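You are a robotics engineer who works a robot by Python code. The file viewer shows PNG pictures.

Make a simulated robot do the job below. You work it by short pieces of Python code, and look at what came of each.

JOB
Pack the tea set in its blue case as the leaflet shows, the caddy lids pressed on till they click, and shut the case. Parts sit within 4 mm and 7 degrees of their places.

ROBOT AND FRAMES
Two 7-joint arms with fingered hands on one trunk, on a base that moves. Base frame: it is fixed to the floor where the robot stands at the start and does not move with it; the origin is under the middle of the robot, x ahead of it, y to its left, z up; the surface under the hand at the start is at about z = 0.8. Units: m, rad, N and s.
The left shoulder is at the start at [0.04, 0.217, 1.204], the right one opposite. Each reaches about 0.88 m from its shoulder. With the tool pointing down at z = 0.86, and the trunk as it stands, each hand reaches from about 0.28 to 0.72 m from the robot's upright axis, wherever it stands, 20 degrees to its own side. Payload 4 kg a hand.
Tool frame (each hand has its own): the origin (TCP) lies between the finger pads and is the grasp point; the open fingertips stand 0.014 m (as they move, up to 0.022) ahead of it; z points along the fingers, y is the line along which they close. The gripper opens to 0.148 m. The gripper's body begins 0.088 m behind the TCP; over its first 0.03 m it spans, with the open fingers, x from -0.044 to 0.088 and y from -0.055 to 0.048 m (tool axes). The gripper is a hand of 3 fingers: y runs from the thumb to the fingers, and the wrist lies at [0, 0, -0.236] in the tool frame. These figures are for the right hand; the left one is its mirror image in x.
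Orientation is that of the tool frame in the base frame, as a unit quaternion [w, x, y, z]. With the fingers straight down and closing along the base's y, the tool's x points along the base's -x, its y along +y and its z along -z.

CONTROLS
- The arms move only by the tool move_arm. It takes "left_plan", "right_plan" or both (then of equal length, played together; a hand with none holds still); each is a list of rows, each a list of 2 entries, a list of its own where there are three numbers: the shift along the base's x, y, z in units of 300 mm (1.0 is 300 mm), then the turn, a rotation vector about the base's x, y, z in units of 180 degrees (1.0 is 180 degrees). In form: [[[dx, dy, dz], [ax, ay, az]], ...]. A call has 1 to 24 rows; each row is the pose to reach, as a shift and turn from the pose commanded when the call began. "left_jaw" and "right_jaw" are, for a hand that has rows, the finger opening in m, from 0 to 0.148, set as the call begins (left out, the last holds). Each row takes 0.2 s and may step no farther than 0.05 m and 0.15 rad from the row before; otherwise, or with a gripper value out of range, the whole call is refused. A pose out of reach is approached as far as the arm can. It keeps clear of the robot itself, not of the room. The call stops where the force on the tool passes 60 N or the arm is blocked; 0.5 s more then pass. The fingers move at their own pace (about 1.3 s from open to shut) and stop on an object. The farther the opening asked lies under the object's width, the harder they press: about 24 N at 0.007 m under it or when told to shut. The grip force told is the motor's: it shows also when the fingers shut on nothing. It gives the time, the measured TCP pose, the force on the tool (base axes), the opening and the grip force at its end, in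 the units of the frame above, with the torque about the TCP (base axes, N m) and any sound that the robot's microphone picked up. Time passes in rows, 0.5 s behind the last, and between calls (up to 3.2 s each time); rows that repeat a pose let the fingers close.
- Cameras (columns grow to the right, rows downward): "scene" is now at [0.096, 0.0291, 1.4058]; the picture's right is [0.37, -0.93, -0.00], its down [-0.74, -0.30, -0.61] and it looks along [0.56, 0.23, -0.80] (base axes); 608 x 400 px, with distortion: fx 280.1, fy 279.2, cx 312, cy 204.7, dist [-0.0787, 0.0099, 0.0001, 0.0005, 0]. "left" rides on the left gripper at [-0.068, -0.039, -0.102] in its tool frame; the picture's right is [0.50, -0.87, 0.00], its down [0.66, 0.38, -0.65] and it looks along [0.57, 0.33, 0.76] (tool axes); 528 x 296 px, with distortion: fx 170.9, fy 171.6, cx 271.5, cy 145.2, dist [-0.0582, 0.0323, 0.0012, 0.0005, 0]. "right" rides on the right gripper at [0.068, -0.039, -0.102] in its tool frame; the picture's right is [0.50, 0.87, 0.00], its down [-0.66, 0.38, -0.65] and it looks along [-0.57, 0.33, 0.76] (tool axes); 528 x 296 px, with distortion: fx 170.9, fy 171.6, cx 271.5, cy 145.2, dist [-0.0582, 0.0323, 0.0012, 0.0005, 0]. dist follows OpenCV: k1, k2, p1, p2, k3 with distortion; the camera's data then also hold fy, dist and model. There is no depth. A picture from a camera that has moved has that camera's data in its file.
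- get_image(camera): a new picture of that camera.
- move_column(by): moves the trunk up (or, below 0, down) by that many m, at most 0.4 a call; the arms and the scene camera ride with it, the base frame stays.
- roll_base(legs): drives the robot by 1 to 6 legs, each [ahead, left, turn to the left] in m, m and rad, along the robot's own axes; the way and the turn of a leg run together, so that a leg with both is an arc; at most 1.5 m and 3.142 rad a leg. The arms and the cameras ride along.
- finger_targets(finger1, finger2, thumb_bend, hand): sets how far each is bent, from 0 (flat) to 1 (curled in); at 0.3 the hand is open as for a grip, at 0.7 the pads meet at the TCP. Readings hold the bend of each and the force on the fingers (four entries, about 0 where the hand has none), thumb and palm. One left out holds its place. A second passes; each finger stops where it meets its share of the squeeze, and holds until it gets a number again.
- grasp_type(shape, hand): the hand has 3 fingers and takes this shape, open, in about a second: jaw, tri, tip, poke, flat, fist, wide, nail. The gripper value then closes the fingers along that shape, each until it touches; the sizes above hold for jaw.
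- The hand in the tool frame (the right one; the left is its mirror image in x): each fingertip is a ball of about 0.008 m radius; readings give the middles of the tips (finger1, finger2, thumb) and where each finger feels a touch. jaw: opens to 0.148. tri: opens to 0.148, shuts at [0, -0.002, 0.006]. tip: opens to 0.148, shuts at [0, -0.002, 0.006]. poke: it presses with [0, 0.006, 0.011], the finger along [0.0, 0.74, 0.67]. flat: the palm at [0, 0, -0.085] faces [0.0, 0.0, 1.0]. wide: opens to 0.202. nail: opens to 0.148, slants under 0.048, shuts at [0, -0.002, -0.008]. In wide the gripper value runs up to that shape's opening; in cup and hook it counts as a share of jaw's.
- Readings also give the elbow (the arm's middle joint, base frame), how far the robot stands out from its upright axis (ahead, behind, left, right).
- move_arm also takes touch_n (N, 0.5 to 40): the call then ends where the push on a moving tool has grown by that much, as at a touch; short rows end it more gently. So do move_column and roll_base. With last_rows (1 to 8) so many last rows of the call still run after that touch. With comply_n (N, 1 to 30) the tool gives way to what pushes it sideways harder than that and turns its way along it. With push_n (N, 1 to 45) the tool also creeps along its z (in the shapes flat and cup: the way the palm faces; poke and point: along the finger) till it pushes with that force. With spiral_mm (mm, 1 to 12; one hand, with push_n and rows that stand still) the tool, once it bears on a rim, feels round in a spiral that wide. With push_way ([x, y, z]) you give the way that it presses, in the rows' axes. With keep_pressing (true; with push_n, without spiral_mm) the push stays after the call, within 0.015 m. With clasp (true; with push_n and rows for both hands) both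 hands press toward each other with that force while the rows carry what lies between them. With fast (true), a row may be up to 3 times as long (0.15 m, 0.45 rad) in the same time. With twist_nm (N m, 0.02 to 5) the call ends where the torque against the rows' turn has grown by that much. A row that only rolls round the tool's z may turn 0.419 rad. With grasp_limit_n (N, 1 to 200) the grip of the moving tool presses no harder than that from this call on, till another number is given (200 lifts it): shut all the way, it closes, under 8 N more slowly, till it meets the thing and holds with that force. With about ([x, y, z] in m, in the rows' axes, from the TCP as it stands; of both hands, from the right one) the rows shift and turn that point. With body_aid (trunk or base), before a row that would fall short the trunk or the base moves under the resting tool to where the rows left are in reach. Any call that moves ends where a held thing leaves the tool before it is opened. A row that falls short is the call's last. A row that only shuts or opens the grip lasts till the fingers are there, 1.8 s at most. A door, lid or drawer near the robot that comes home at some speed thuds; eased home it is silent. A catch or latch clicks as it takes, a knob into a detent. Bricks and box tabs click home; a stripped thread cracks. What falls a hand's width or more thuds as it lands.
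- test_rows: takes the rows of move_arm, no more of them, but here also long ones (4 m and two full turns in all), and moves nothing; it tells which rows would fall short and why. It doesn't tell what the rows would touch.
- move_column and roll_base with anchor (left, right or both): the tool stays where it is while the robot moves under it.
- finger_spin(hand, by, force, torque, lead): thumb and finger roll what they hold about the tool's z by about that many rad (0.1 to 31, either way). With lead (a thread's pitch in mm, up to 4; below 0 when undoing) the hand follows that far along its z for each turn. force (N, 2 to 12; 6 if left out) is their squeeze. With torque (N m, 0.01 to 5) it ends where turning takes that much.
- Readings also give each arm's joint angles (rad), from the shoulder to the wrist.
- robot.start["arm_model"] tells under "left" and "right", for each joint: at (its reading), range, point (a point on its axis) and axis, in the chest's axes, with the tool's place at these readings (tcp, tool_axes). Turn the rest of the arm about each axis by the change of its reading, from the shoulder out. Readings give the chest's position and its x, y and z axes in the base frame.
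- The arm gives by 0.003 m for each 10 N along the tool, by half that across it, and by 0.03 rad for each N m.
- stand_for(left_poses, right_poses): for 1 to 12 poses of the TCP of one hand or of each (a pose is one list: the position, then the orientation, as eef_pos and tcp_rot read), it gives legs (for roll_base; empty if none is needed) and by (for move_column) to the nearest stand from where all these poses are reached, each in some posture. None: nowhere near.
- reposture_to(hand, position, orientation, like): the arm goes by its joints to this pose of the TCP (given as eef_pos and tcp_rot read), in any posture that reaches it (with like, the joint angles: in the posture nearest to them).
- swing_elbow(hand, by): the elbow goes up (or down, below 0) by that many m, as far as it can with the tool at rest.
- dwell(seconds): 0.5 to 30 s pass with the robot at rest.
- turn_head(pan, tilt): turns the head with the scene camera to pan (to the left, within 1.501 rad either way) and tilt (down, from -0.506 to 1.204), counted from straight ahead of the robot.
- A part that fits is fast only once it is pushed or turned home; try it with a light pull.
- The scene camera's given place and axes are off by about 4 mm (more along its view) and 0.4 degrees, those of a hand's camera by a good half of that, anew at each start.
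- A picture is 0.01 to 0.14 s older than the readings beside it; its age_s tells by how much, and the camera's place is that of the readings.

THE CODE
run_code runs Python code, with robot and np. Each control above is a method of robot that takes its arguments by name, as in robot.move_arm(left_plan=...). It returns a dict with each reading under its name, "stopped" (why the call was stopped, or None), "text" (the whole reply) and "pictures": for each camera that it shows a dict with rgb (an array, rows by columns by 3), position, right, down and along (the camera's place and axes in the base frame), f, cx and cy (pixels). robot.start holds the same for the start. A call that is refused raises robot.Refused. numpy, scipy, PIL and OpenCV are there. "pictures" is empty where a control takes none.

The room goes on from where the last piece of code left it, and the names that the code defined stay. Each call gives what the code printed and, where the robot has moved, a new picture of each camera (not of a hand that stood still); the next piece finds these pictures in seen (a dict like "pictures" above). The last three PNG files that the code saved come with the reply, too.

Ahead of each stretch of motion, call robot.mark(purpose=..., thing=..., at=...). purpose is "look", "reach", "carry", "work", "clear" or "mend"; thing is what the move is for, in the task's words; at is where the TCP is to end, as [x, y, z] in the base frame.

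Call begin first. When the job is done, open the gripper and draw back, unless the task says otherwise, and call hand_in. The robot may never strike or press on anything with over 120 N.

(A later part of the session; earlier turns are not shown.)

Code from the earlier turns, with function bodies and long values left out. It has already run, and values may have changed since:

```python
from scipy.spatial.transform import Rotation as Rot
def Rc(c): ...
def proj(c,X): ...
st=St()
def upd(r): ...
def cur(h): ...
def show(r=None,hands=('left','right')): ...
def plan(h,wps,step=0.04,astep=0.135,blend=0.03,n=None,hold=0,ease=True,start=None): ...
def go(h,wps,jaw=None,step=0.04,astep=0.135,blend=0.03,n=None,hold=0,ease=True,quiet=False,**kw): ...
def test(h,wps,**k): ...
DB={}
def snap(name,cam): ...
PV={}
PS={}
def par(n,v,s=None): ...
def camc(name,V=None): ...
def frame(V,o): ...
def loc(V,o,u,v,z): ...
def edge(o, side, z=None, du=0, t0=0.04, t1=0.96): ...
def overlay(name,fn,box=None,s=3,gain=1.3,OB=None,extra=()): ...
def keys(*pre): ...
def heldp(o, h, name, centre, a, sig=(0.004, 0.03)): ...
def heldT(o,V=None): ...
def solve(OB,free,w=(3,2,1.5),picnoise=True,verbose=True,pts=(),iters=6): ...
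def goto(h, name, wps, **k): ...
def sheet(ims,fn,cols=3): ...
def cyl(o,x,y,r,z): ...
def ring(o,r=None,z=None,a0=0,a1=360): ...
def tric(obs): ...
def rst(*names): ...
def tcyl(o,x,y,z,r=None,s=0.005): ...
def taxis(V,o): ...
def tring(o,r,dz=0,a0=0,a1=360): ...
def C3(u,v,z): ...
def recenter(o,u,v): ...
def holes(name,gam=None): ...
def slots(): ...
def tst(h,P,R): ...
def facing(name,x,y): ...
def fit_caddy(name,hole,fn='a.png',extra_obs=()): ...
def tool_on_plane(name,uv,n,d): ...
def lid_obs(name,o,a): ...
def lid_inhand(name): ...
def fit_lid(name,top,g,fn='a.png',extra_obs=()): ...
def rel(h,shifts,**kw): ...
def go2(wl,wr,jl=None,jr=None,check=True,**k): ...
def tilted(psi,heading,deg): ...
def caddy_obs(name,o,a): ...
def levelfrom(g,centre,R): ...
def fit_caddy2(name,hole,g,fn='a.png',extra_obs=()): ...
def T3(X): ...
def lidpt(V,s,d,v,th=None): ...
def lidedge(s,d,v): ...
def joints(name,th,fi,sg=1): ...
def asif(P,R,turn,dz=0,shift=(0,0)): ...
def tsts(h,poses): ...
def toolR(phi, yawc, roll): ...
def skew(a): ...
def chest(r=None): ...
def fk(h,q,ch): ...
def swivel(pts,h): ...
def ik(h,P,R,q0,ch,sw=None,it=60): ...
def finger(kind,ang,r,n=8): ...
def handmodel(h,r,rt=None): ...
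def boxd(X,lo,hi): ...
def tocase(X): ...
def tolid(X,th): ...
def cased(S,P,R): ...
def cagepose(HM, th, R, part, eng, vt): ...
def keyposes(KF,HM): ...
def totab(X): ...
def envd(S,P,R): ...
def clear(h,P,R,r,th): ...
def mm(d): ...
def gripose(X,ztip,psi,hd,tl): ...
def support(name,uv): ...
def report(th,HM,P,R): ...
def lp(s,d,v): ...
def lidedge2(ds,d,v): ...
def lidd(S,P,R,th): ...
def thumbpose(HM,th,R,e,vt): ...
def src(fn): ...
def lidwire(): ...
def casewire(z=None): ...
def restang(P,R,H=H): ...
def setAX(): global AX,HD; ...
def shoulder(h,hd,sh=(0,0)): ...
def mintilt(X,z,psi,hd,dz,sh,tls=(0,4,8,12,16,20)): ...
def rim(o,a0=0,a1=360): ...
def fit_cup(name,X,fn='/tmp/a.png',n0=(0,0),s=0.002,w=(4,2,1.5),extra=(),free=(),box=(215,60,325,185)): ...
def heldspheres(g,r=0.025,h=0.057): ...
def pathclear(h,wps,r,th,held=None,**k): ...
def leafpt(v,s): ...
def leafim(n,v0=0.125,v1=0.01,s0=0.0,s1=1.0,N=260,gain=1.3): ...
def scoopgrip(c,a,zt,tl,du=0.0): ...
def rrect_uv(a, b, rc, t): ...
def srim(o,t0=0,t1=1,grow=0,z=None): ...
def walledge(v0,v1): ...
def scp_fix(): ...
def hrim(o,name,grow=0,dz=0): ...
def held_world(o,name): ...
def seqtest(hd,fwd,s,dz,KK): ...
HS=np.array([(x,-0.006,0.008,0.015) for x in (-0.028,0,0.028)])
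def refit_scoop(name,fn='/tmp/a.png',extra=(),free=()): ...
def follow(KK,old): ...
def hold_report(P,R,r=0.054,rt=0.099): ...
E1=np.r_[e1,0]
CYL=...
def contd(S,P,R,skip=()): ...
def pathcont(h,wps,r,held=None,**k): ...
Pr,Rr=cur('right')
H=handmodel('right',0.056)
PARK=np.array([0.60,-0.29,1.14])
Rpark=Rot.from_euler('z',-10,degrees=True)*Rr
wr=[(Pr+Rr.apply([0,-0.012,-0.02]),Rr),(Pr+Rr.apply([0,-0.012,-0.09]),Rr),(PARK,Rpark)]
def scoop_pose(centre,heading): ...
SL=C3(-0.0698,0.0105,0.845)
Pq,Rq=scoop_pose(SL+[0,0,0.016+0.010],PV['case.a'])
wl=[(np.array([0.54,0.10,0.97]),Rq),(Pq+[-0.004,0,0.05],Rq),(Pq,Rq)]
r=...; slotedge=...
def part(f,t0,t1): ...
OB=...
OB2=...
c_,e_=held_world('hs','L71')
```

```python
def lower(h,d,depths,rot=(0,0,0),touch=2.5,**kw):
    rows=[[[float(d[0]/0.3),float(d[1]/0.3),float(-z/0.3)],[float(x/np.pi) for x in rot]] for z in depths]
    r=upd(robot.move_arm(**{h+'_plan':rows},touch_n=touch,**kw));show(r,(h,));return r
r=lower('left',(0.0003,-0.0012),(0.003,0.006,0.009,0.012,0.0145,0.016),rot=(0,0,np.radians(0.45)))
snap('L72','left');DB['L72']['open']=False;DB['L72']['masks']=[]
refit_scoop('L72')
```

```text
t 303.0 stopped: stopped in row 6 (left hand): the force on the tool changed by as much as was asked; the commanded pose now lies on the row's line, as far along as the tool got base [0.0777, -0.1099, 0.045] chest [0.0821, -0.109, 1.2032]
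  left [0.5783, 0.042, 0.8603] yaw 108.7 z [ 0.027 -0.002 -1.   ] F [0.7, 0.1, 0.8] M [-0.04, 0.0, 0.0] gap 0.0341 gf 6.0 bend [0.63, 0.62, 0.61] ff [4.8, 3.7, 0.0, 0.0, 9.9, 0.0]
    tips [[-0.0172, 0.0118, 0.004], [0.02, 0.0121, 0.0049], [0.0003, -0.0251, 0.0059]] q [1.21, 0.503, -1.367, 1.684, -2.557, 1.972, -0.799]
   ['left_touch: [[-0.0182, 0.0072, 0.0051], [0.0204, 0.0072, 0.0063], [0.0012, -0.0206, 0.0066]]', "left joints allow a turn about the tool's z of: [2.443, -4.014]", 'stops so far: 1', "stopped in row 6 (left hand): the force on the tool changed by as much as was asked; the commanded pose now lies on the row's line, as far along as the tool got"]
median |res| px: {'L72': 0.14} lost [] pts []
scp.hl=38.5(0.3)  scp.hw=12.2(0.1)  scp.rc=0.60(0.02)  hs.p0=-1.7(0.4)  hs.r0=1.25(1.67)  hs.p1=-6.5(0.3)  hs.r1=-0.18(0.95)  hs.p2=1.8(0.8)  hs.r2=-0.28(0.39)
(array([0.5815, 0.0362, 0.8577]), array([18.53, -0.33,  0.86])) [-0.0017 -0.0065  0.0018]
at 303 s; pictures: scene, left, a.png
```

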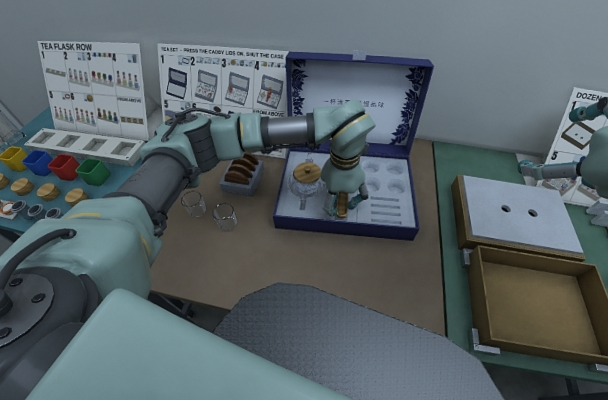

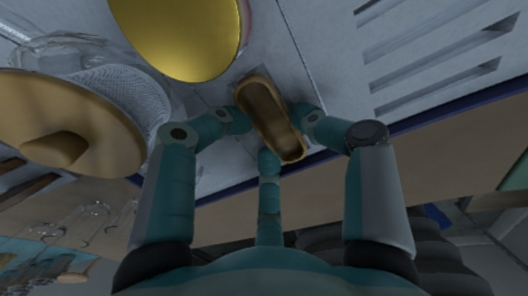

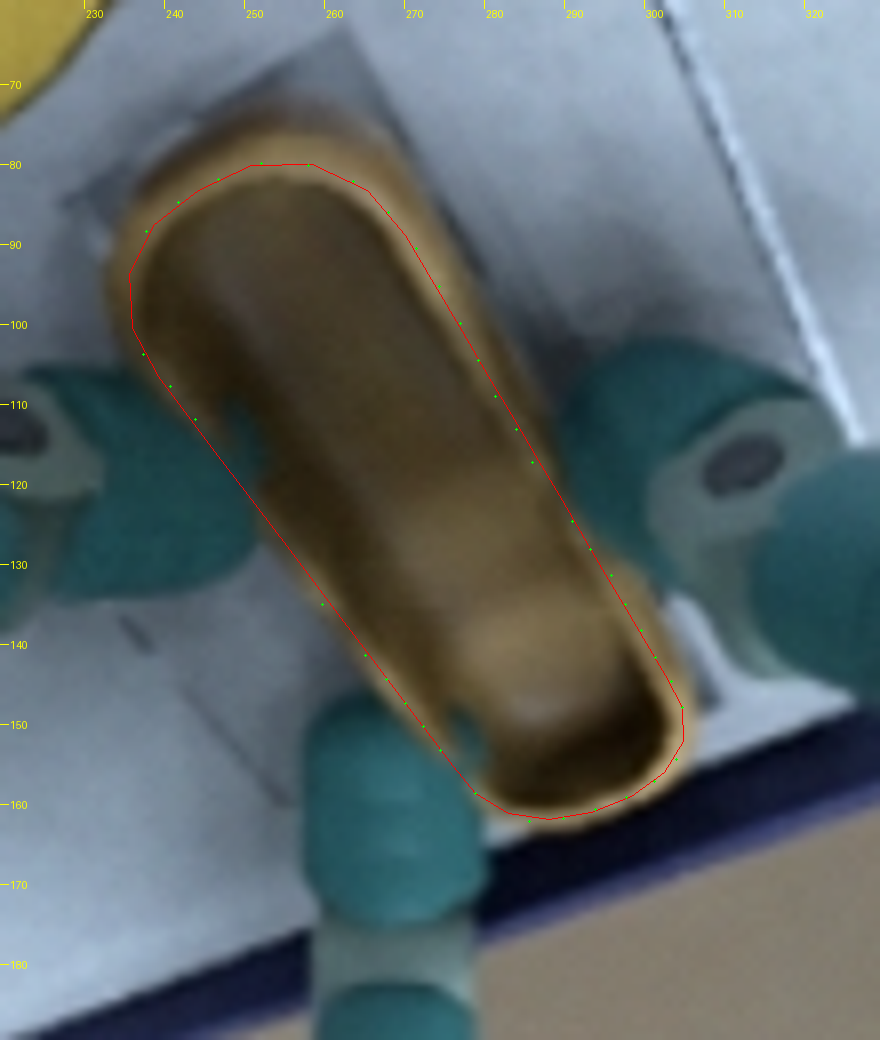

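```python
robot.mark(purpose='clear',thing='scoop',at=[float(x) for x in cur('left')[0]+[0,0,0.08]])
go('left',[(None,None)],jaw=0.048,n=1)
snap('L73','left');DB['L73']['open']=False;DB['L73']['masks']=[]
P,R=cur('left');scp_fix()
heldp('hs','left','L73',[0.5815,0.0358,0.853],np.radians(18.3),sig=(0.003,0.05))
solve([('L73',hrim('hs','L73'),dict(mode='bright',thr=1.5))],keys('hs','scp'),w=(4,2,1.5),picnoise=False)
overlay('L73','/tmp/a.png',(215,55,330,180),8,1.6,extra=[slotedge(s) for s in ('u+','u-','v+','v-')]);print(held_world('hs','L73'))
```

```text
t 304.7 stopped: None base [0.0777, -0.1099, 0.045] chest [0.0821, -0.109, 1.2032]
  left [0.5783, 0.042, 0.8607] yaw 108.7 z [ 0.026  0.    -1.   ] F [0.0, 0.1, 1.7] M [0.02, 0.08, -0.02] gap 0.0482 gf 0.1 bend [0.57, 0.57, 0.57] ff [0.0, 2.0, 0.0, 0.0, 0.0, 0.1]
    tips [[-0.0261, 0.0156, 0.0062], [0.0273, 0.0157, 0.0052], [0.0, -0.0325, 0.0059]] q [1.211, 0.501, -1.367, 1.682, -2.555, 1.976, -0.801]
   ['left_mean force: [0.31, 0.33, 1.45]', 'left_touch: [-, [0.028, 0.0145, 0.0147], -]', 'right_mean force: [-0.02, -0.16, -0.08]', "left joints allow a turn about the tool's z of: [2.443, -4.014]", 'stops so far: 1']
median |res| px: {'L73': 0.17} lost [] pts []
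scp.hl=38.6(0.3)  scp.hw=12.1(0.2)  scp.rc=0.60(0.02)  hs.p0=-1.9(0.6)  hs.r0=-0.56(2.07)  hs.p1=-7.3(0.4)  hs.r1=0.82(1.29)  hs.p2=5.4(1.3)  hs.r2=0.56(0.47)
(array([0.5832, 0.0358, 0.8531]), array([18.86,  0.82, -0.56]))
at 305 s; pictures: scene, left, a.png
```

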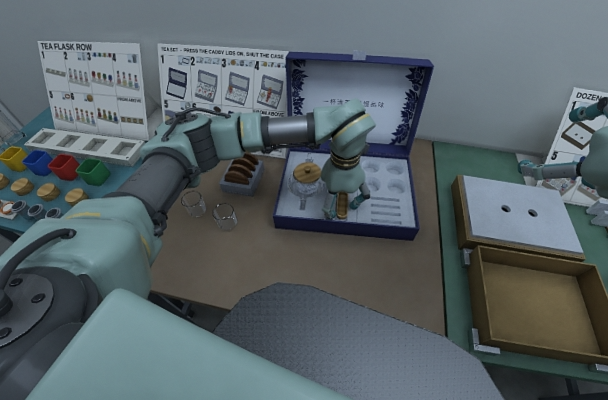

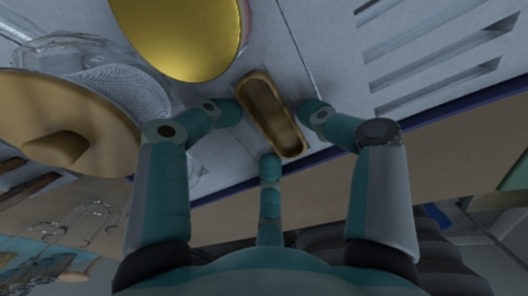

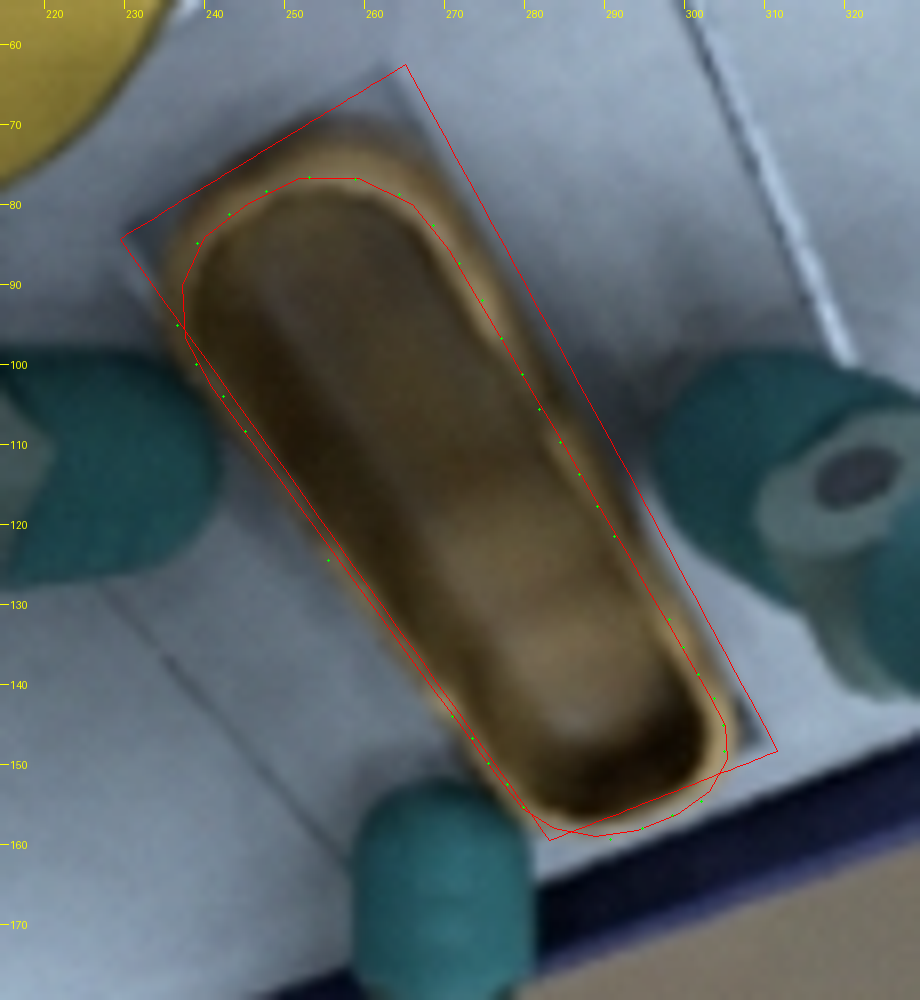

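```python
res=[]
for v_ in (0.37,0.27,0.17):
    rr_=[]
    for n in DB:
        c=camc(n);X=leafpt(np.array([v_]),np.array([0.25]));q=(X-c['position'])@Rc(c)
        if q[0,2]>0.03 and np.hypot(q[0,0],q[0,1])<1.7*q[0,2]:
            X2=leafpt(np.array([v_,v_+.01,v_]),np.array([0.25,0.25,0.283]));uv=proj(c,X2);H,W=c['rgb'].shape[:2]
            if 0<uv[0,0]<W and 0<uv[0,1]<(H if n[0]=='S' else 235): rr_.append((round(float(abs(np.cross(uv[1]-uv[0],uv[2]-uv[0]))**.5),1),n))
    res.append(sorted(rr_)[::-1][:5]);print(v_,res[-1])
ims=[]
for v_,rr_ in zip((0.37,0.27,0.17),res):
    for _,n in rr_: ims.append(leafim(n,v_+0.06,v_-0.06,0.02,0.48,N=320,gain=1.5))
sheet(ims,'/tmp/a.png',5)
```

```text
0.37 [(17.5, 'L46'), (13.4, 'L42'), (9.9, 'L41'), (3.7, 'L4'), (3.6, 'S3')]
0.27 [(10.1, 'L46'), (7.1, 'L41'), (5.2, 'L3'), (4.4, 'L4'), (4.4, 'L2')]
0.17 [(13.4, 'L52'), (6.9, 'L3'), (5.6, 'L41'), (5.6, 'L4'), (5.5, 'L2')]
at 305 s; pictures: a.png
```

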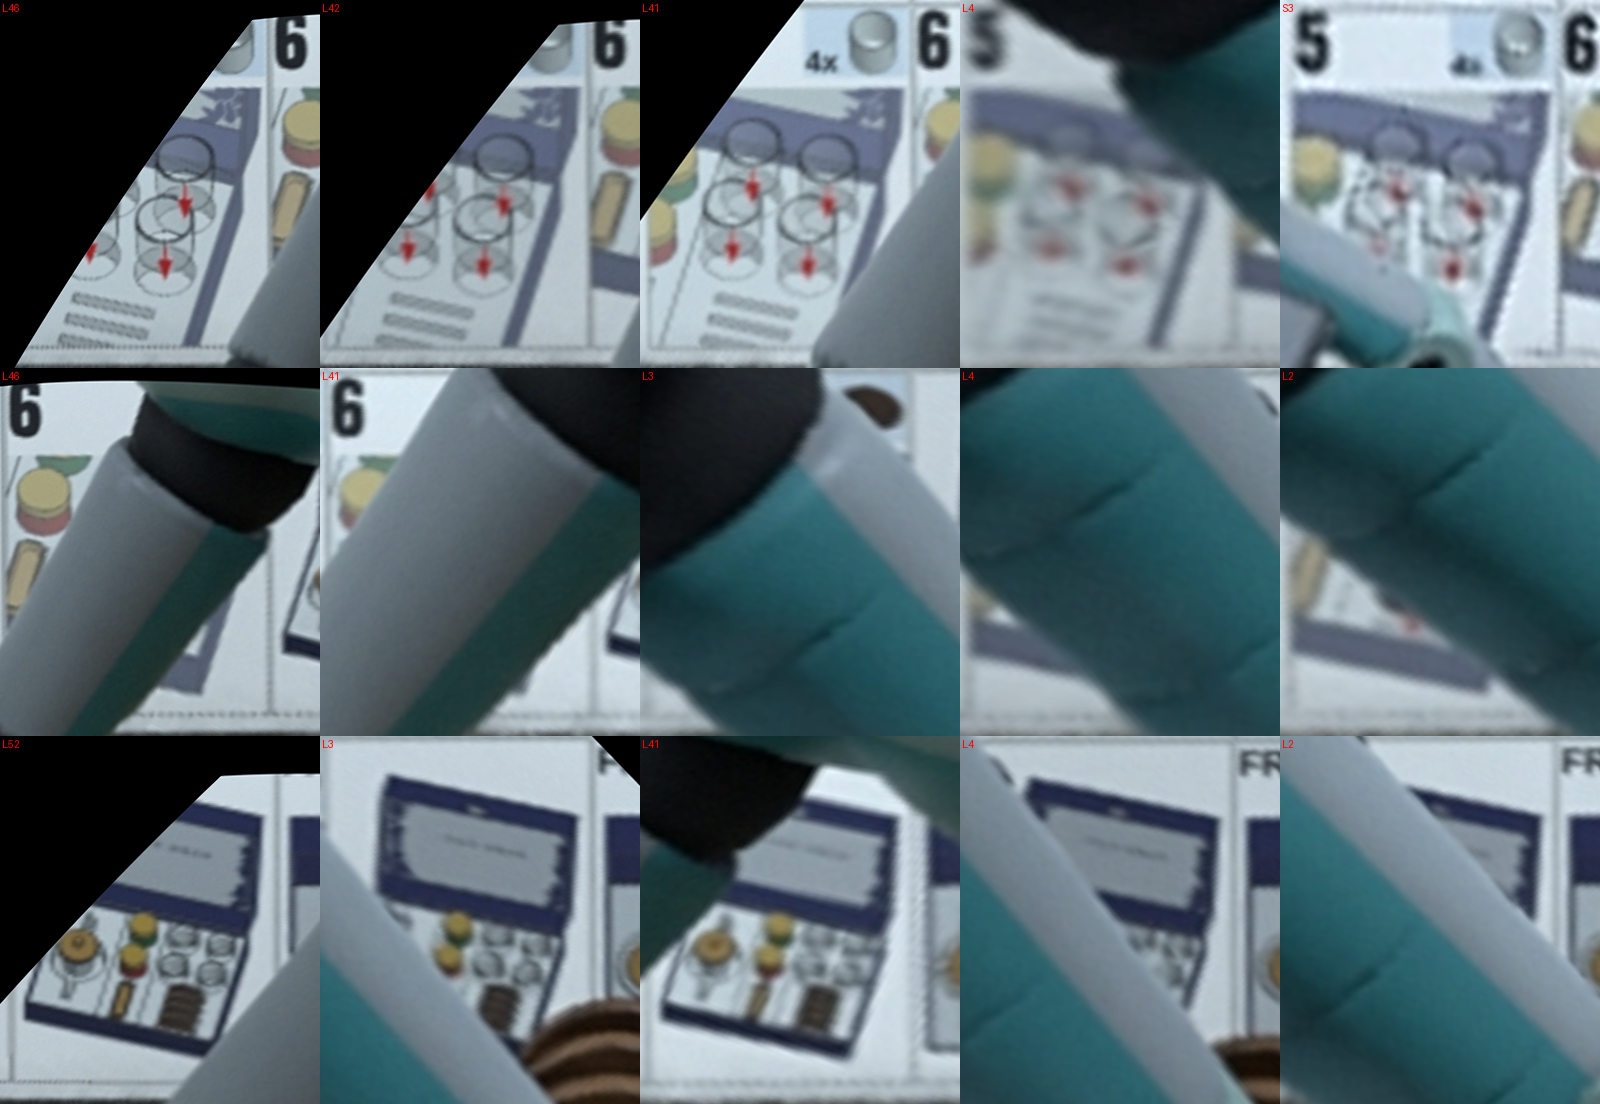

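```python
setAX()
PV['case.x'],PV['case.y'],PV['case.a']=0.6510,0.0483,np.radians(18.55)
HOLES={'FR':(0.0818,-0.1332),'FL':(0.0818,-0.0652),'NR':(0.0138,-0.1332),'NL':(0.0138,-0.0652)}
SH=fk('left',st.r['left_joint angles'],chest())[2][1];print('shoulder',SH)
CA=np.degrees(PV['case.a']);ZR=0.8705
SM=np.vstack(list(handmodel('left',0.036).values()))
def cupscore(hn,others,psi,hd,tl,depth,S=SM,full=False):
    X=C3(*HOLES[hn],0);P,R=gripose(X,ZR-depth,psi,hd,tl)
    reach=np.linalg.norm(P-R.apply([0,0,0.236])-SH)
    keep=dict(CYL);CYL.update({o:(*HOLES[o],0.0255,ZR) for o in others})
    out={}
    for dz in (0,0.012,0.03,0.06):
        Pp=P+[0,0,dz];c=dict(lid=lidd(S,Pp,R,100.3).min(),case=cased(S,Pp,R).min(),**contd(S,Pp,R,skip=('knob','handle')))
        for k,v in c.items(): out[k]=min(out.get(k,9),v)
    CYL.clear();CYL.update(keep)
    tips=P+R.apply([[0.031*np.cos(a),0.031*np.sin(a),0.0055] for a in np.radians([30,150,270])])
    return (min(out.values()),reach,ZR-tips[:,2].max())+((mm(out),) if full else ())
best={}
for hn,others in (('FR',[]),('FL',['FR']),('NR',['FR','FL']),('NL',['FR','FL','NR']),('NL',['FR','FL']),('NR',['FR','FL','NL'])):
    X=C3(*HOLES[hn],0);az=np.degrees(np.arctan2(*(X-SH)[1::-1]));L=[]
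    for tl in (0,4,8,10,12,14):
        for hd in ([az-20,az,az+20] if tl else [az]):
            P,R=gripose(X,0.859,0,hd,tl)
            if np.linalg.norm(P-R.apply([0,0,0.236])-SH)>0.640: continue
            for psi in range(30,270,10):
                s=cupscore(hn,others,psi,hd,tl,0.011);L.append((round(s[0]*1e3,1),psi,round(hd),tl,round(s[1],3),round(s[2]*1e3,1)))
    L.sort(reverse=True);print(hn,others,'az %.0f'%az,L[:8])
```

```text
shoulder [0.1066 0.108  1.2043]
FR [] az -14 [(np.float64(1.7), 170, -14, 14, np.float64(0.634), np.float64(3.0)), (np.float64(1.7), 150, -34, 14, np.float64(0.638), np.float64(3.0)), (np.float64(1.7), 50, -14, 14, np.float64(0.634), np.float64(3.0)), (np.float64(1.7), 30, -34, 14, np.float64(0.638), np.float64(3.0)), (np.float64(1.3), 260, -34, 14, np.float64(0.638), np.float64(3.1)), (np.float64(1.3), 180, 6, 14, np.float64(0.638), np.float64(3.1)), (np.float64(1.3), 160, -14, 14, np.float64(0.634), np.float64(3.1)), (np.float64(1.3), 140, -34, 14, np.float64(0.638), np.float64(3.1))]
FL ['FR'] az -8 [(np.float64(3.2), 260, -28, 8, np.float64(0.627), np.float64(6.3)), (np.float64(2.4), 260, -28, 10, np.float64(0.62), np.float64(5.2)), (np.float64(2.1), 260, -8, 8, np.float64(0.625), np.float64(6.8)), (np.float64(2.1), 140, -8, 8, np.float64(0.625), np.float64(6.8)), (2.1, 140, -28, 8, np.float64(0.627), np.float64(6.3)), (2.0, 130, -28, 8, np.float64(0.627), np.float64(6.5)), (np.float64(1.8), 200, 12, 12, np.float64(0.612), np.float64(4.1)), (np.float64(1.8), 80, 12, 12, np.float64(0.612), np.float64(4.1))]
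NR ['FR', 'FL'] az -17 [(np.float64(6.5), 160, -17, 0, np.float64(0.635), np.float64(10.5)), (np.float64(6.5), 40, -17, 0, np.float64(0.635), np.float64(10.5)), (np.float64(5.1), 160, -17, 4, np.float64(0.619), np.float64(8.3)), (np.float64(5.1), 40, -17, 4, np.float64(0.619), np.float64(8.3)), (5.0, 170, -17, 4, np.float64(0.619), np.float64(8.4)), (np.float64(4.8), 170, 3, 4, np.float64(0.62), np.float64(8.4)), (np.float64(4.8), 150, -37, 4, np.float64(0.62), np.float64(8.4)), (np.float64(4.8), 30, -37, 4, np.float64(0.62), np.float64(8.4))]
NL ['FR', 'FL', 'NR'] az -11 [(5.8, 140, -11, 0, np.float64(0.599), np.float64(10.5)), (np.float64(4.9), 140, -31, 4, np.float64(0.583), np.float64(8.4)), (4.5, 260, -31, 4, np.float64(0.583), np.float64(8.4)), (np.float64(4.4), 140, -11, 4, np.float64(0.582), np.float64(8.6)), (4.1, 260, -11, 4, np.float64(0.582), np.float64(8.6)), (np.float64(4.0), 140, 9, 4, np.float64(0.583), np.float64(9.1)), (3.6, 260, 9, 4, np.float64(0.583), np.float64(9.1)), (3.4, 260, -11, 0, np.float64(0.599), np.float64(10.5))]
NL ['FR', 'FL'] az -11 [(np.float64(6.5), 260, -11, 0, np.float64(0.599), np.float64(10.5)), (np.float64(6.5), 250, -11, 0, np.float64(0.599), np.float64(10.5)), (np.float64(6.5), 240, -11, 0, np.float64(0.599), np.float64(10.5)), (np.float64(6.5), 140, -11, 0, np.float64(0.599), np.float64(10.5)), (np.float64(6.5), 130, -11, 0, np.float64(0.599), np.float64(10.5)), (np.float64(6.5), 120, -11, 0, np.float64(0.599), np.float64(10.5)), (5.8, 230, -11, 0, np.float64(0.599), np.float64(10.5)), (np.float64(4.9), 260, -31, 4, np.float64(0.583), np.float64(8.4))]
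NR ['FR', 'FL', 'NL'] az -17 [(np.float64(3.1), 250, -37, 8, np.float64(0.604), np.float64(6.3)), (np.float64(3.1), 130, -37, 8, np.float64(0.604), np.float64(6.3)), (np.float64(2.5), 260, -37, 4, np.float64(0.62), np.float64(8.3)), (np.float64(2.5), 240, -37, 8, np.float64(0.604), np.float64(6.5)), (np.float64(2.5), 120, -37, 8, np.float64(0.604), np.float64(6.5)), (np.float64(2.3), 260, -17, 4, np.float64(0.619), np.float64(8.5)), (np.float64(2.2), 250, -37, 10, np.float64(0.597), np.float64(5.3)), (np.float64(2.2), 130, -37, 10, np.float64(0.597), np.float64(5.3))]
at 305 s; pictures: none, as the robot has not moved
```

```python
def walld(S,P,R):
    Y=tocase(P+R.apply(S[:,:3]));L,W=.1232,.1732
    return np.min([boxd(Y,(-L,-W,.79),(-L+.004,W,.853)),boxd(Y,(-L,-W,.79),(L,-W+.004,.853)),boxd(Y,(-L,W-.004,.79),(L,W,.853)),boxd(Y,(L-.004,-W,.79),(L,W,.853))],axis=0)-S[:,3]
def cupscore(hn,others,psi,hd,tl,top=0.007,S=SM):
    X=C3(*HOLES[hn],0);P,R=gripose(X,ZR,psi,hd,tl)
    tips=P+R.apply([[0.031*np.cos(a),0.031*np.sin(a),0.0055] for a in np.radians([30,150,270])])
    depth=tips[:,2].max()-ZR+top;P=P-[0,0,depth]
    keep=dict(CYL);CYL.update({o:(*HOLES[o],0.0255,ZR) for o in others});out={}
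    for dz in (0,0.012,0.03,0.06):
        Pp=P+[0,0,dz];c=dict(lid=lidd(S,Pp,R,100.3).min(),wall=walld(S,Pp,R).min(),**contd(S,Pp,R,skip=('knob','handle','pot')))
        for k,v in c.items(): out[k]=min(out.get(k,9),v)
    CYL.clear();CYL.update(keep)
    foam=((P+R.apply(S[:,:3]))[:,2]-S[:,3]).min()-0.845
    return min(out.values()),mm(out),round(depth*1e3,1),round(foam*1e3,1)
SH2=SH-[0,0,0.09]
for hn,others,top in (('FR',[],0.007),('FL',['FR'],0.008),('NR',['FR','FL'],0.009),('NL',['FR','FL','NR'],0.009)):
    X=C3(*HOLES[hn],0);az=np.degrees(np.arctan2(*(X-SH)[1::-1]));L=[]
    for tl in (0,3,5,7,10.5,12):
        for hd in ([az-20,az,az+20] if tl else [az]):
            P,R=gripose(X,0.859,0,hd,tl)
            if np.linalg.norm(P-R.apply([0,0,0.236])-SH2)>0.6405: continue
            for psi in range(30,280,10):
                s=cupscore(hn,others,psi,hd,tl,top);L.append((round(float(s[0])*1e3,1),psi,round(hd),tl)+s[1:])
    L.sort(key=lambda x:-x[0]+0.1*x[3]);print(hn,others,'az %.0f'%az)
    for l in L[:9]: print('   ',l)
```

```text
FR [] az -14
    (6.8, 160, 6, 12, {'lid': 7, 'wall': 7, 'green': 50, 'red': 77}, np.float64(13.3), np.float64(-2.0))
    (6.7, 30, -34, 12, {'lid': 9, 'wall': 7, 'green': 47, 'red': 83}, np.float64(13.9), np.float64(-0.6))
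    (6.7, 150, -34, 12, {'lid': 10, 'wall': 7, 'green': 47, 'red': 83}, np.float64(13.9), np.float64(-0.6))
    (6.7, 270, -34, 12, {'lid': 9, 'wall': 7, 'green': 45, 'red': 62}, np.float64(13.9), np.float64(-0.6))
    (6.5, 30, -14, 12, {'lid': 10, 'wall': 6, 'green': 50, 'red': 83}, np.float64(13.7), np.float64(-1.6))
    (6.5, 150, -14, 12, {'lid': 13, 'wall': 6, 'green': 50, 'red': 83}, np.float64(13.7), np.float64(-1.6))
    (6.5, 270, -14, 12, {'lid': 10, 'wall': 6, 'green': 48, 'red': 66}, np.float64(13.7), np.float64(-1.6))
    (6.3, 30, -14, 10.5, {'lid': 9, 'wall': 6, 'green': 51, 'red': 85}, np.float64(12.9), np.float64(-0.2))
    (6.3, 150, -14, 10.5, {'lid': 11, 'wall': 6, 'green': 51, 'red': 85}, np.float64(12.9), np.float64(-0.2))
FL ['FR'] az -8
    (5.8, 140, 12, 3, {'lid': 17, 'wall': 13, 'green': 6, 'red': 44, 'FR': 6}, np.float64(9.5), np.float64(6.1))
    (5.3, 140, -8, 3, {'lid': 17, 'wall': 13, 'green': 5, 'red': 43, 'FR': 6}, np.float64(9.9), np.float64(6.0))
    (5.1, 140, -28, 3, {'lid': 16, 'wall': 13, 'green': 5, 'red': 43, 'FR': 7}, np.float64(10.1), np.float64(6.2))
    (5.1, 140, 12, 5, {'lid': 17, 'wall': 13, 'green': 5, 'red': 43, 'FR': 6}, np.float64(10.2), np.float64(4.2))
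    (4.7, 260, -28, 5, {'lid': 16, 'wall': 13, 'green': 6, 'red': 41, 'FR': 5}, np.float64(11.1), np.float64(4.3))
    (4.4, 260, -28, 3, {'lid': 16, 'wall': 13, 'green': 7, 'red': 43, 'FR': 4}, np.float64(10.1), np.float64(6.2))
    (4.2, 260, -8, 3, {'lid': 16, 'wall': 13, 'green': 8, 'red': 43, 'FR': 4}, np.float64(9.9), np.float64(6.0))
    (4.3, 140, -8, 5, {'lid': 17, 'wall': 13, 'green': 4, 'red': 42, 'FR': 6}, np.float64(10.8), np.float64(3.9))
    (4.2, 260, -8, 5, {'lid': 16, 'wall': 13, 'green': 6, 'red': 42, 'FR': 4}, np.float64(10.8), np.float64(3.9))
NR ['FR', 'FL'] az -17
    (7.7, 40, -17, 0, {'lid': 63, 'wall': 8, 'green': 69, 'red': 55, 'FR': 9, 'FL': 30}, np.float64(9.5), np.float64(8.0))
    (7.7, 160, -17, 0, {'lid': 61, 'wall': 8, 'green': 69, 'red': 55, 'FR': 11, 'FL': 30}, np.float64(9.5), np.float64(8.0))
    (7.9, 40, -37, 3, {'lid': 65, 'wall': 8, 'green': 67, 'red': 52, 'FR': 9, 'FL': 29}, np.float64(11.1), np.float64(5.1))
    (7.9, 160, -37, 3, {'lid': 63, 'wall': 8, 'green': 67, 'red': 52, 'FR': 11, 'FL': 29}, np.float64(11.1), np.float64(5.1))
    (7.9, 40, -17, 3, {'lid': 65, 'wall': 8, 'green': 68, 'red': 53, 'FR': 9, 'FL': 30}, np.float64(11.1), np.float64(5.4))
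    (7.9, 160, -17, 3, {'lid': 64, 'wall': 8, 'green': 68, 'red': 53, 'FR': 11, 'FL': 30}, np.float64(11.1), np.float64(5.4))
    (7.9, 40, 3, 3, {'lid': 66, 'wall': 8, 'green': 69, 'red': 54, 'FR': 10, 'FL': 30}, np.float64(11.0), np.float64(5.0))
    (7.9, 160, 3, 3, {'lid': 64, 'wall': 8, 'green': 69, 'red': 54, 'FR': 11, 'FL': 30}, np.float64(11.0), np.float64(5.0))
    (8.8, 40, -37, 12, {'lid': 69, 'wall': 9, 'green': 62, 'red': 42, 'FR': 9, 'FL': 29}, np.float64(15.7), np.float64(-3.6))
NL ['FR', 'FL', 'NR'] az -11
    (6.0, 140, -11, 0, {'lid': 74, 'wall': 64, 'green': 13, 'red': 8, 'FR': 23, 'FL': 24, 'NR': 6}, np.float64(9.5), np.float64(8.0))
    (6.3, 140, -31, 3, {'lid': 77, 'wall': 65, 'green': 12, 'red': 6, 'FR': 24, 'FL': 24, 'NR': 6}, np.float64(11.1), np.float64(5.2))
    (6.1, 140, -11, 3, {'lid': 78, 'wall': 65, 'green': 13, 'red': 6, 'FR': 24, 'FL': 24, 'NR': 6}, np.float64(10.9), np.float64(5.0))
    (5.8, 140, 9, 3, {'lid': 78, 'wall': 64, 'green': 14, 'red': 7, 'FR': 24, 'FL': 25, 'NR': 6}, np.float64(10.6), np.float64(5.1))
    (5.7, 140, 9, 5, {'lid': 81, 'wall': 65, 'green': 15, 'red': 6, 'FR': 25, 'FL': 25, 'NR': 6}, np.float64(11.3), np.float64(3.1))
    (5.3, 140, -11, 5, {'lid': 80, 'wall': 65, 'green': 13, 'red': 5, 'FR': 25, 'FL': 25, 'NR': 6}, np.float64(11.9), np.float64(3.0))
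    (4.9, 140, -31, 5, {'lid': 79, 'wall': 65, 'green': 12, 'red': 5, 'FR': 25, 'FL': 24, 'NR': 7}, np.float64(12.2), np.float64(3.4))
    (5.1, 140, 9, 7, {'lid': 83, 'wall': 65, 'green': 15, 'red': 5, 'FR': 25, 'FL': 25, 'NR': 6}, np.float64(12.0), np.float64(1.2))
    (4.7, 260, -31, 7, {'lid': 81, 'wall': 60, 'green': 14, 'red': 5, 'FR': 19, 'FL': 24, 'NR': 5}, np.float64(13.2), np.float64(1.5))
at 305 s; pictures: none, as the robot has not moved
```

```python
PLAN={'FR':(150,-20,11,0.0132),'FL':(140,-8,3.5,0.0110),'NR':(160,0,0,0.0110),'NL':(140,0,0,0.0110)}
for hn,(psi,hd,tl,dp) in PLAN.items():
    print(hn,tst('left',*asif(*gripose(C3(*HOLES[hn],0),ZR-dp,psi,hd,tl),0,-0.09)))
psi,hd,tl,dp=PLAN['FR']
Pg,Rg=gripose([0.4405,0.2905],0.8557-dp,psi,hd,tl)
P0,R0_=cur('left')
wps=[(P0+[-0.003,0,0.10],R0_),(Pg+[0,0,0.142],Rg)]
print(pathclear('left',wps,0.04,100.3),pathcont('left',wps,0.036));tt=test('left',wps)
print(tst('left',*asif(Pg,Rg,0,-0.09)))
```

```text
FR every row is in reach
FL every row is in reach
NR every row is in reach
NL every row is in reach
{'lid': 143, 'case': 8, 'wall': 283, 'leaf': 214, 'tab': 54} {'green': 73, 'red': 12, 'pot': 15, 'knob': 47, 'handle': 44}
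11 rows: every row is in reach
left fingertips at the last pose, as now bent (base frame): [[0.44, 0.321, 0.981], [0.412, 0.273, 0.981], [0.467, 0.274, 0.99]]
every row is in reach
at 305 s; pictures: scene
```

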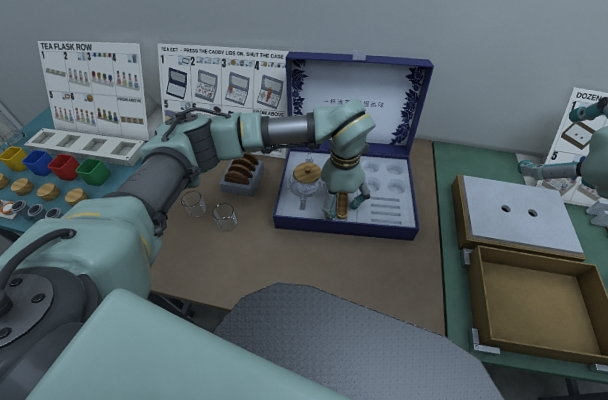

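```python
robot.mark(purpose='reach',thing='cup',at=[float(x) for x in Pg])
r=go('left',wps,jaw=0.066)
if r['stopped'] is None:
    r=upd(robot.move_column(by=-0.09));show(r)
def shot(n,cam='left'):
    snap(n,cam);DB[n]['open']=False;DB[n]['masks']=[];return n
def find_cup(name,X,o='cq',fn='/tmp/a.png'):
    cyl(o,X[0],X[1],0.025,0.856);par('cup.R',0.0245,0.0002);par('cup.z',0.8557,0.0007)
    solve([(name,rim(o),dict(mode='dark',thr=1.5))],[o+'.x',o+'.y','cup.R','cup.z'],w=(6,3,1.5))
    overlay(name,fn,(200,40,350,190),5,1.6);return np.array([PV[o+'.x'],PV[o+'.y']])
X=find_cup(shot('L74'),[0.4405,0.2905])
```

```text
t 308.0 stopped: None base [0.0777, -0.1099, 0.045] chest [0.0814, -0.1066, 1.204]
  left [0.4385, 0.2913, 0.9892] yaw 150.0 z [ 0.176 -0.066 -0.982] F [0.5, -0.5, 0.1] M [-0.04, 0.07, 0.0] gap 0.0649 gf 0.0 bend [0.52, 0.52, 0.52] ff [0.1, 0.1, 0.1, 0.2, 0.0, 0.0]
    tips [[-0.0347, 0.0202, 0.0066], [0.0363, 0.0196, 0.006], [-0.0003, -0.0407, 0.0058]] q [1.082, 1.408, -0.951, 2.229, -2.224, 1.876, -0.374]
   ["left joints allow a turn about the tool's z of: [2.618, -3.84]", 'stops so far: 1']
t 309.7 stopped: None base [0.0777, -0.1099, 0.045] chest [0.0808, -0.1074, 1.1149]
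  left [0.4374, 0.2896, 0.901] yaw 150.0 z [ 0.179 -0.067 -0.982] F [0.3, -0.2, -0.1] M [0.03, -0.01, 0.01] gap 0.0649 gf 0.1 bend [0.52, 0.52, 0.52] ff [0.1, 0.0, 0.1, 0.0, 0.0, 0.0]
    tips [[-0.0347, 0.0202, 0.0066], [0.0363, 0.0196, 0.006], [-0.0003, -0.0407, 0.0058]] q [1.051, 1.405, -0.918, 2.229, -2.231, 1.885, -0.379]
  right [0.5993, -0.2912, 1.0486] yaw -170.2 z [ 0.76   0.165 -0.629] F [-0.5, -0.1, -0.5] M [-0.02, -0.01, -0.01] gap 0.0963 gf 0.1 bend [0.44, 0.44, 0.44] ff [0.1, 0.1, 0.0, 0.0, 0.0, 0.0]
    tips [[0.0484, 0.0282, 0.0052], [-0.0482, 0.0277, 0.0063], [-0.0004, -0.056, 0.0057]] q [2.128, 0.976, -1.918, 2.396, -2.566, 1.395, 1.059]
   ['stops so far: 1']
median |res| px: {'L74': 0.1} lost [] pts []
cq.x=438.1(0.8)  cq.y=290.1(0.8)  cup.R=24.5(0.1)  cup.z=855.6(0.6)
at 310 s; pictures: scene, right, left, a.png
```

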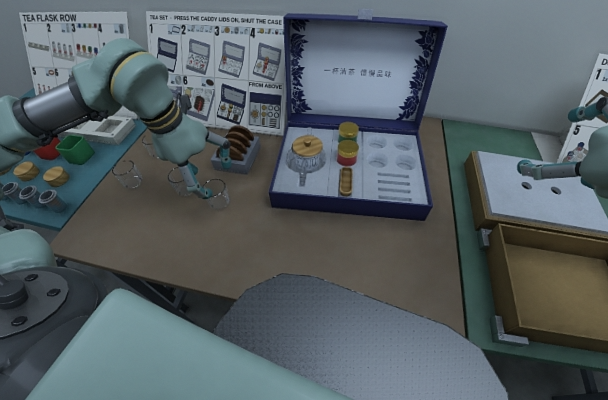

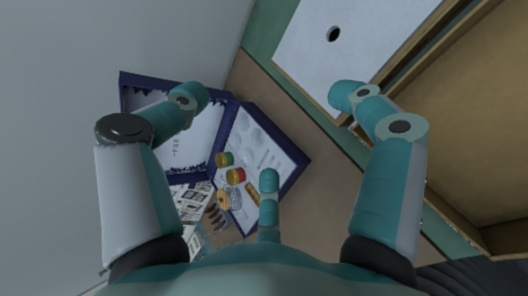

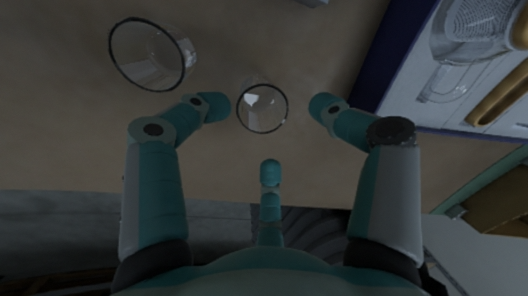

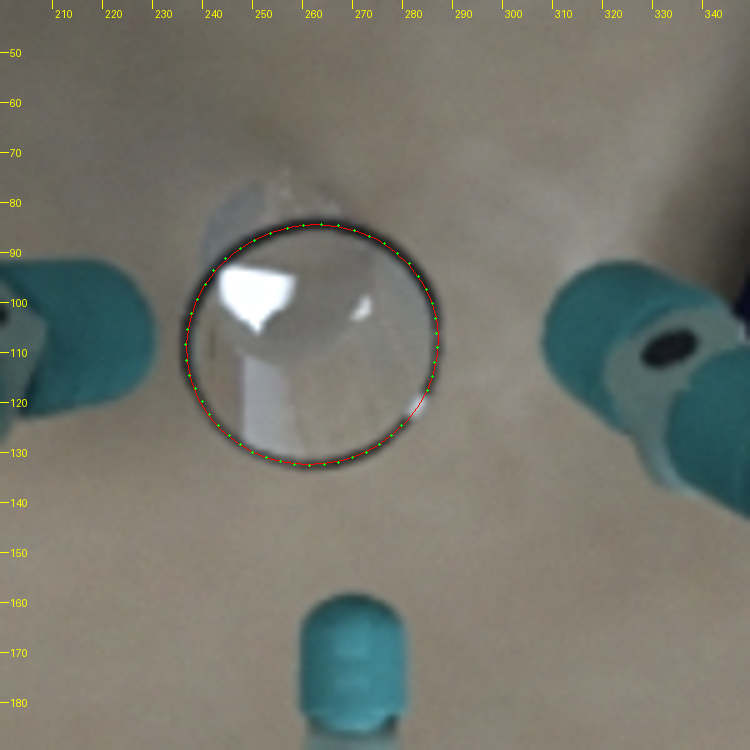

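```python
def pick_cup(pic,X,hn,newpic,psi=None,hd=None):
    p_,h_,tl,dp=PLAN[hn];psi=p_ if psi is None else psi;hd=h_+(psi-p_)
    Pg,Rg=gripose(X,0.8557-dp,psi,hd,tl)
    robot.mark(purpose='reach',thing='cup',at=[float(x) for x in Pg])
    r=goto('left',pic,[(Pg+[0,0,0.03],Rg),(Pg,Rg)],step=0.017,blend=0.01,quiet=True)
    if r['stopped'] is not None or np.linalg.norm(r['left_wrist_force'])>3: show(r,('left',));return None
    go('left',[(None,None)],jaw=0,n=1,grasp_limit_n=8)
    g=fit_cup(shot(newpic),[X[0],X[1],0.8557]);print(g)
    return (g[0],cur('left')[1].inv().apply([0,0,1.]))
def carry_plan(g,hn,via,zc=0.975,hover=0.008):
    psi,hd,tl,dp=PLAN[hn];X=C3(*HOLES[hn],0.845+hover+0.0567)
    Pt,Rt=levelfrom(g,X,tilted(psi,hd,tl));P0,R0_=cur('left')
    wps=[(np.r_[P0[:2],zc-0.03],R0_)]+[(np.r_[v,zc],None) for v in via]+[(Pt-E1*0.012+[0,0,0.05],Rt),(Pt,Rt)]
    if via: wps[len(via)]=(wps[len(via)][0],Rt)
    print(pathclear('left',wps,0.031,100.3,heldspheres(g)),pathcont('left',wps,0.031,heldspheres(g)));tt=test('left',wps)
    return wps,'every row' in tt['text']
cc,e1,e2=frame(PV,'case');E2=np.r_[e2,0];E1=np.r_[e1,0]
g=pick_cup('L74',X,'FR','L75')
if g is not None: wps,ok=carry_plan(g,'FR',[C3(-0.08,0.09,0)[:2],C3(-0.04,-0.08,0)[:2]])
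```

```text
t 312.5 stopped: None base [0.0777, -0.1099, 0.045] chest [0.081, -0.1074, 1.1149]
  left [0.4386, 0.2898, 0.8482] yaw 150.0 z [ 0.176 -0.066 -0.982] F [-0.3, 0.0, 0.8] M [-0.03, 0.01, 0.01] gap 0.0467 gf 7.8 bend [0.57, 0.59, 0.57] ff [7.0, 6.9, 0.0, 0.0, 6.6, 0.0]
    tips [[-0.0276, 0.016, 0.0063], [0.0263, 0.0147, 0.0053], [0.0002, -0.0302, 0.006]] q [0.915, 1.405, -0.963, 2.222, -2.269, 1.702, -0.298]
   ['left_mean force: [0.12, -0.09, 0.14]', 'left_touch: [[-0.0233, 0.0133, 0.0053], [0.021, 0.0123, 0.006], [-0.0003, -0.0248, 0.004]]', 'right_mean force: [-0.09, -0.01, -0.26]', "left joints allow a turn about the tool's z of: [2.618, -3.84]", 'stops so far: 1']
median |res| px: {'L75': 0.09} lost [] pts []
ch.x=438.7(0.7)  ch.y=290.5(0.7)  ch.z=856.6(0.8)  ch.tx=-6.7(13.1)  ch.ty=3.9(13.6)
tilt 0.4 deg foot [0.4391 0.2903 0.7999]
(array([-0.0008, -0.0019, -0.009 ]), array([-0.0321, -0.1806, -0.983 ]))
{'lid': 19, 'case': 38, 'wall': 128, 'leaf': 231, 'tab': 39, 'hlid': 19, 'hcase': -5, 'hwall': 179, 'hleaf': 228} {'green': 67, 'red': 43, 'pot': 40, 'knob': 58, 'handle': 30}
18 rows: every row is in reach
left fingertips at the last pose, as now bent (base frame): [[0.772, -0.02, 0.893], [0.747, -0.068, 0.892], [0.797, -0.067, 0.9]]
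at 313 s; pictures: scene, left, a.png
```

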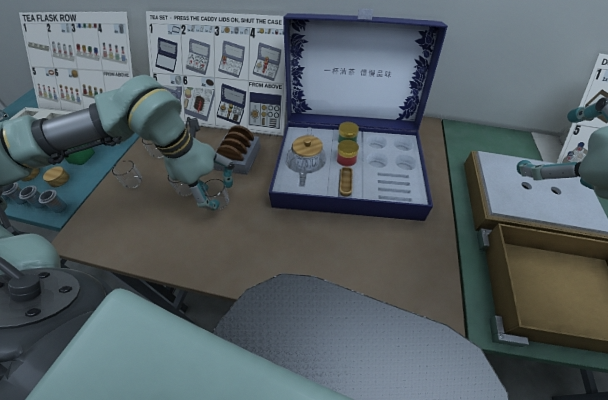

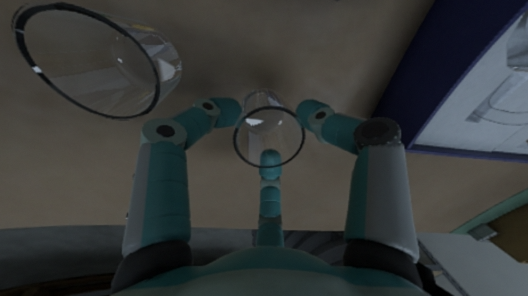

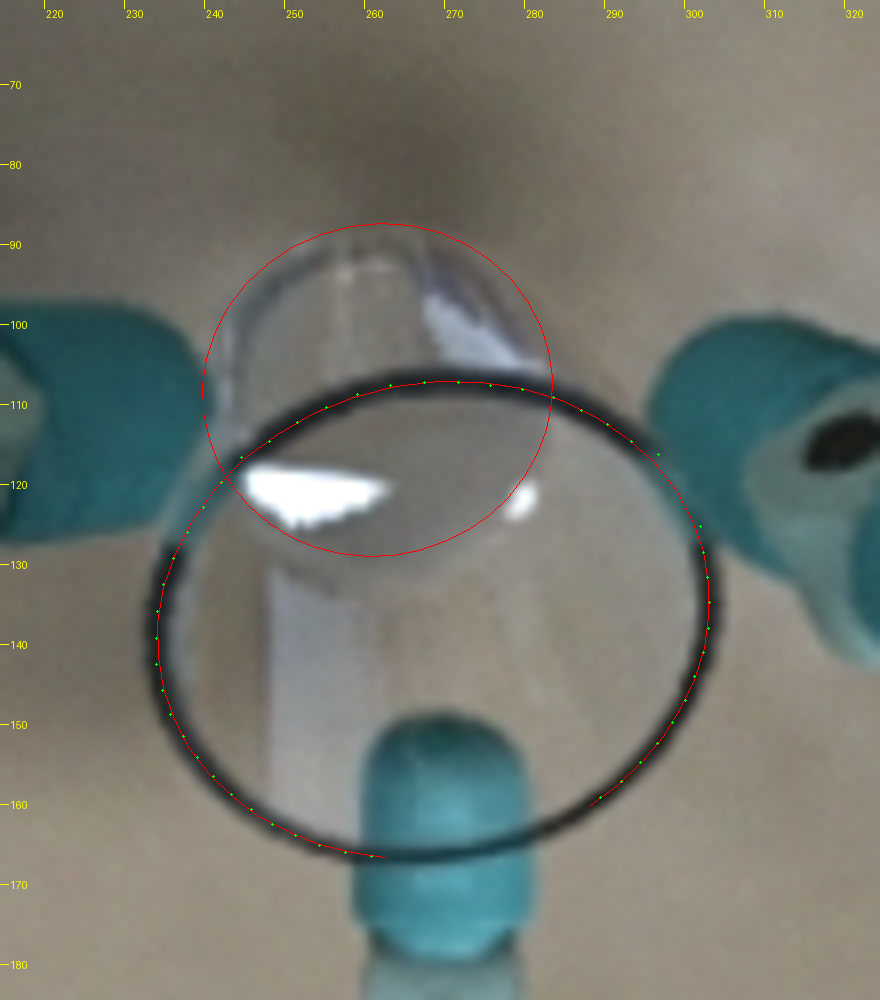

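```python
def hover_fit(name,g,hn,fn='/tmp/a.png',arc=(-100,100),thr=1.2):
    P,R=cur('left');X=C3(*HOLES[hn],0.845);a=facing(name,X[0],X[1])
    cyl('ho',X[0],X[1],0.0264,0.8448);PS['ho.r']=(0.0264,0.0002);PS['ho.z']=(0.8448,0.0003);PS['ho.x']=(X[0],0.002);PS['ho.y']=(X[1],0.002)
    rst(name);c=P+R.apply(g[0]);tcyl('ch',*c,s=0.0012);n0=R.apply(g[1]);par('ch.tx',n0[0],0.015);par('ch.ty',n0[1],0.015);far=a+180
    OB=[(name,tring('ch',0.0245,0,far+25,far+335),dict(mode='dark',thr=1.5)),(name,ring('ho',a0=a+arc[0],a1=a+arc[1]),dict(thr=thr))]
    solve(OB,keys('ch','ho'),w=(3,2,1.2),picnoise=False)
    overlay(name,fn,(215,55,325,180),8,1.4,extra=[tring('ch',0.020,-0.0565)])
    n=taxis(PV,'ch');top=np.array([PV['ch.x'],PV['ch.y'],PV['ch.z']]);mid=top-0.035*n
    d=np.array([PV['ho.x'],PV['ho.y']])-mid[:2]
    print('tilt',np.round(np.degrees(n[:2]),1),'top',np.round(top,4),'shift',np.round(d,4),'hole vs model',np.round([PV['ho.x']-X[0],PV['ho.y']-X[1]],4));return d
if ok:
    robot.mark(purpose='carry',thing='cup',at=[float(x) for x in wps[-1][0]-[0,0,0.039]])
    r=go('left',wps)
    d=hover_fit(shot('L76'),g,'FR')
```

```text
t 317.4 stopped: None base [0.0777, -0.1099, 0.045] chest [0.0822, -0.1084, 1.1153]
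  left [0.7702, -0.0504, 0.8999] yaw 150.0 z [ 0.177 -0.063 -0.982] F [-0.2, -0.2, -0.5] M [-0.02, 0.0, 0.0] gap 0.0461 gf 8.0 bend [0.57, 0.59, 0.57] ff [7.7, 6.5, 0.0, 0.1, 6.6, 0.0]
    tips [[-0.0276, 0.016, 0.0063], [0.0252, 0.0137, 0.0053], [0.0002, -0.0302, 0.006]] q [1.534, -0.035, -1.304, 0.585, -2.423, 1.808, -0.534]
   ['left_touch: [[-0.0227, 0.0143, 0.0049], [0.0199, 0.0121, 0.006], [-0.0012, -0.0251, 0.0041]]', "left joints allow a turn about the tool's z of: [2.443, -3.665]", 'stops so far: 1']
median |res| px: {'L76': 0.2} lost [] pts []
ch.x=771.0(0.2)  ch.y=-50.0(0.2)  ch.z=907.7(0.4)  ch.tx=-18.9(9.8)  ch.ty=3.5(9.8)  ho.x=770.5(0.2)  ho.y=-51.3(0.2)  ho.r=26.5(0.2)  ho.z=844.8(0.3)
tilt [-1.1  0.2] top [ 0.771  -0.05    0.9077] shift [-0.0012 -0.0012] hole vs model [-0.0005  0.0007]
at 317 s; pictures: scene, left, a.png
```

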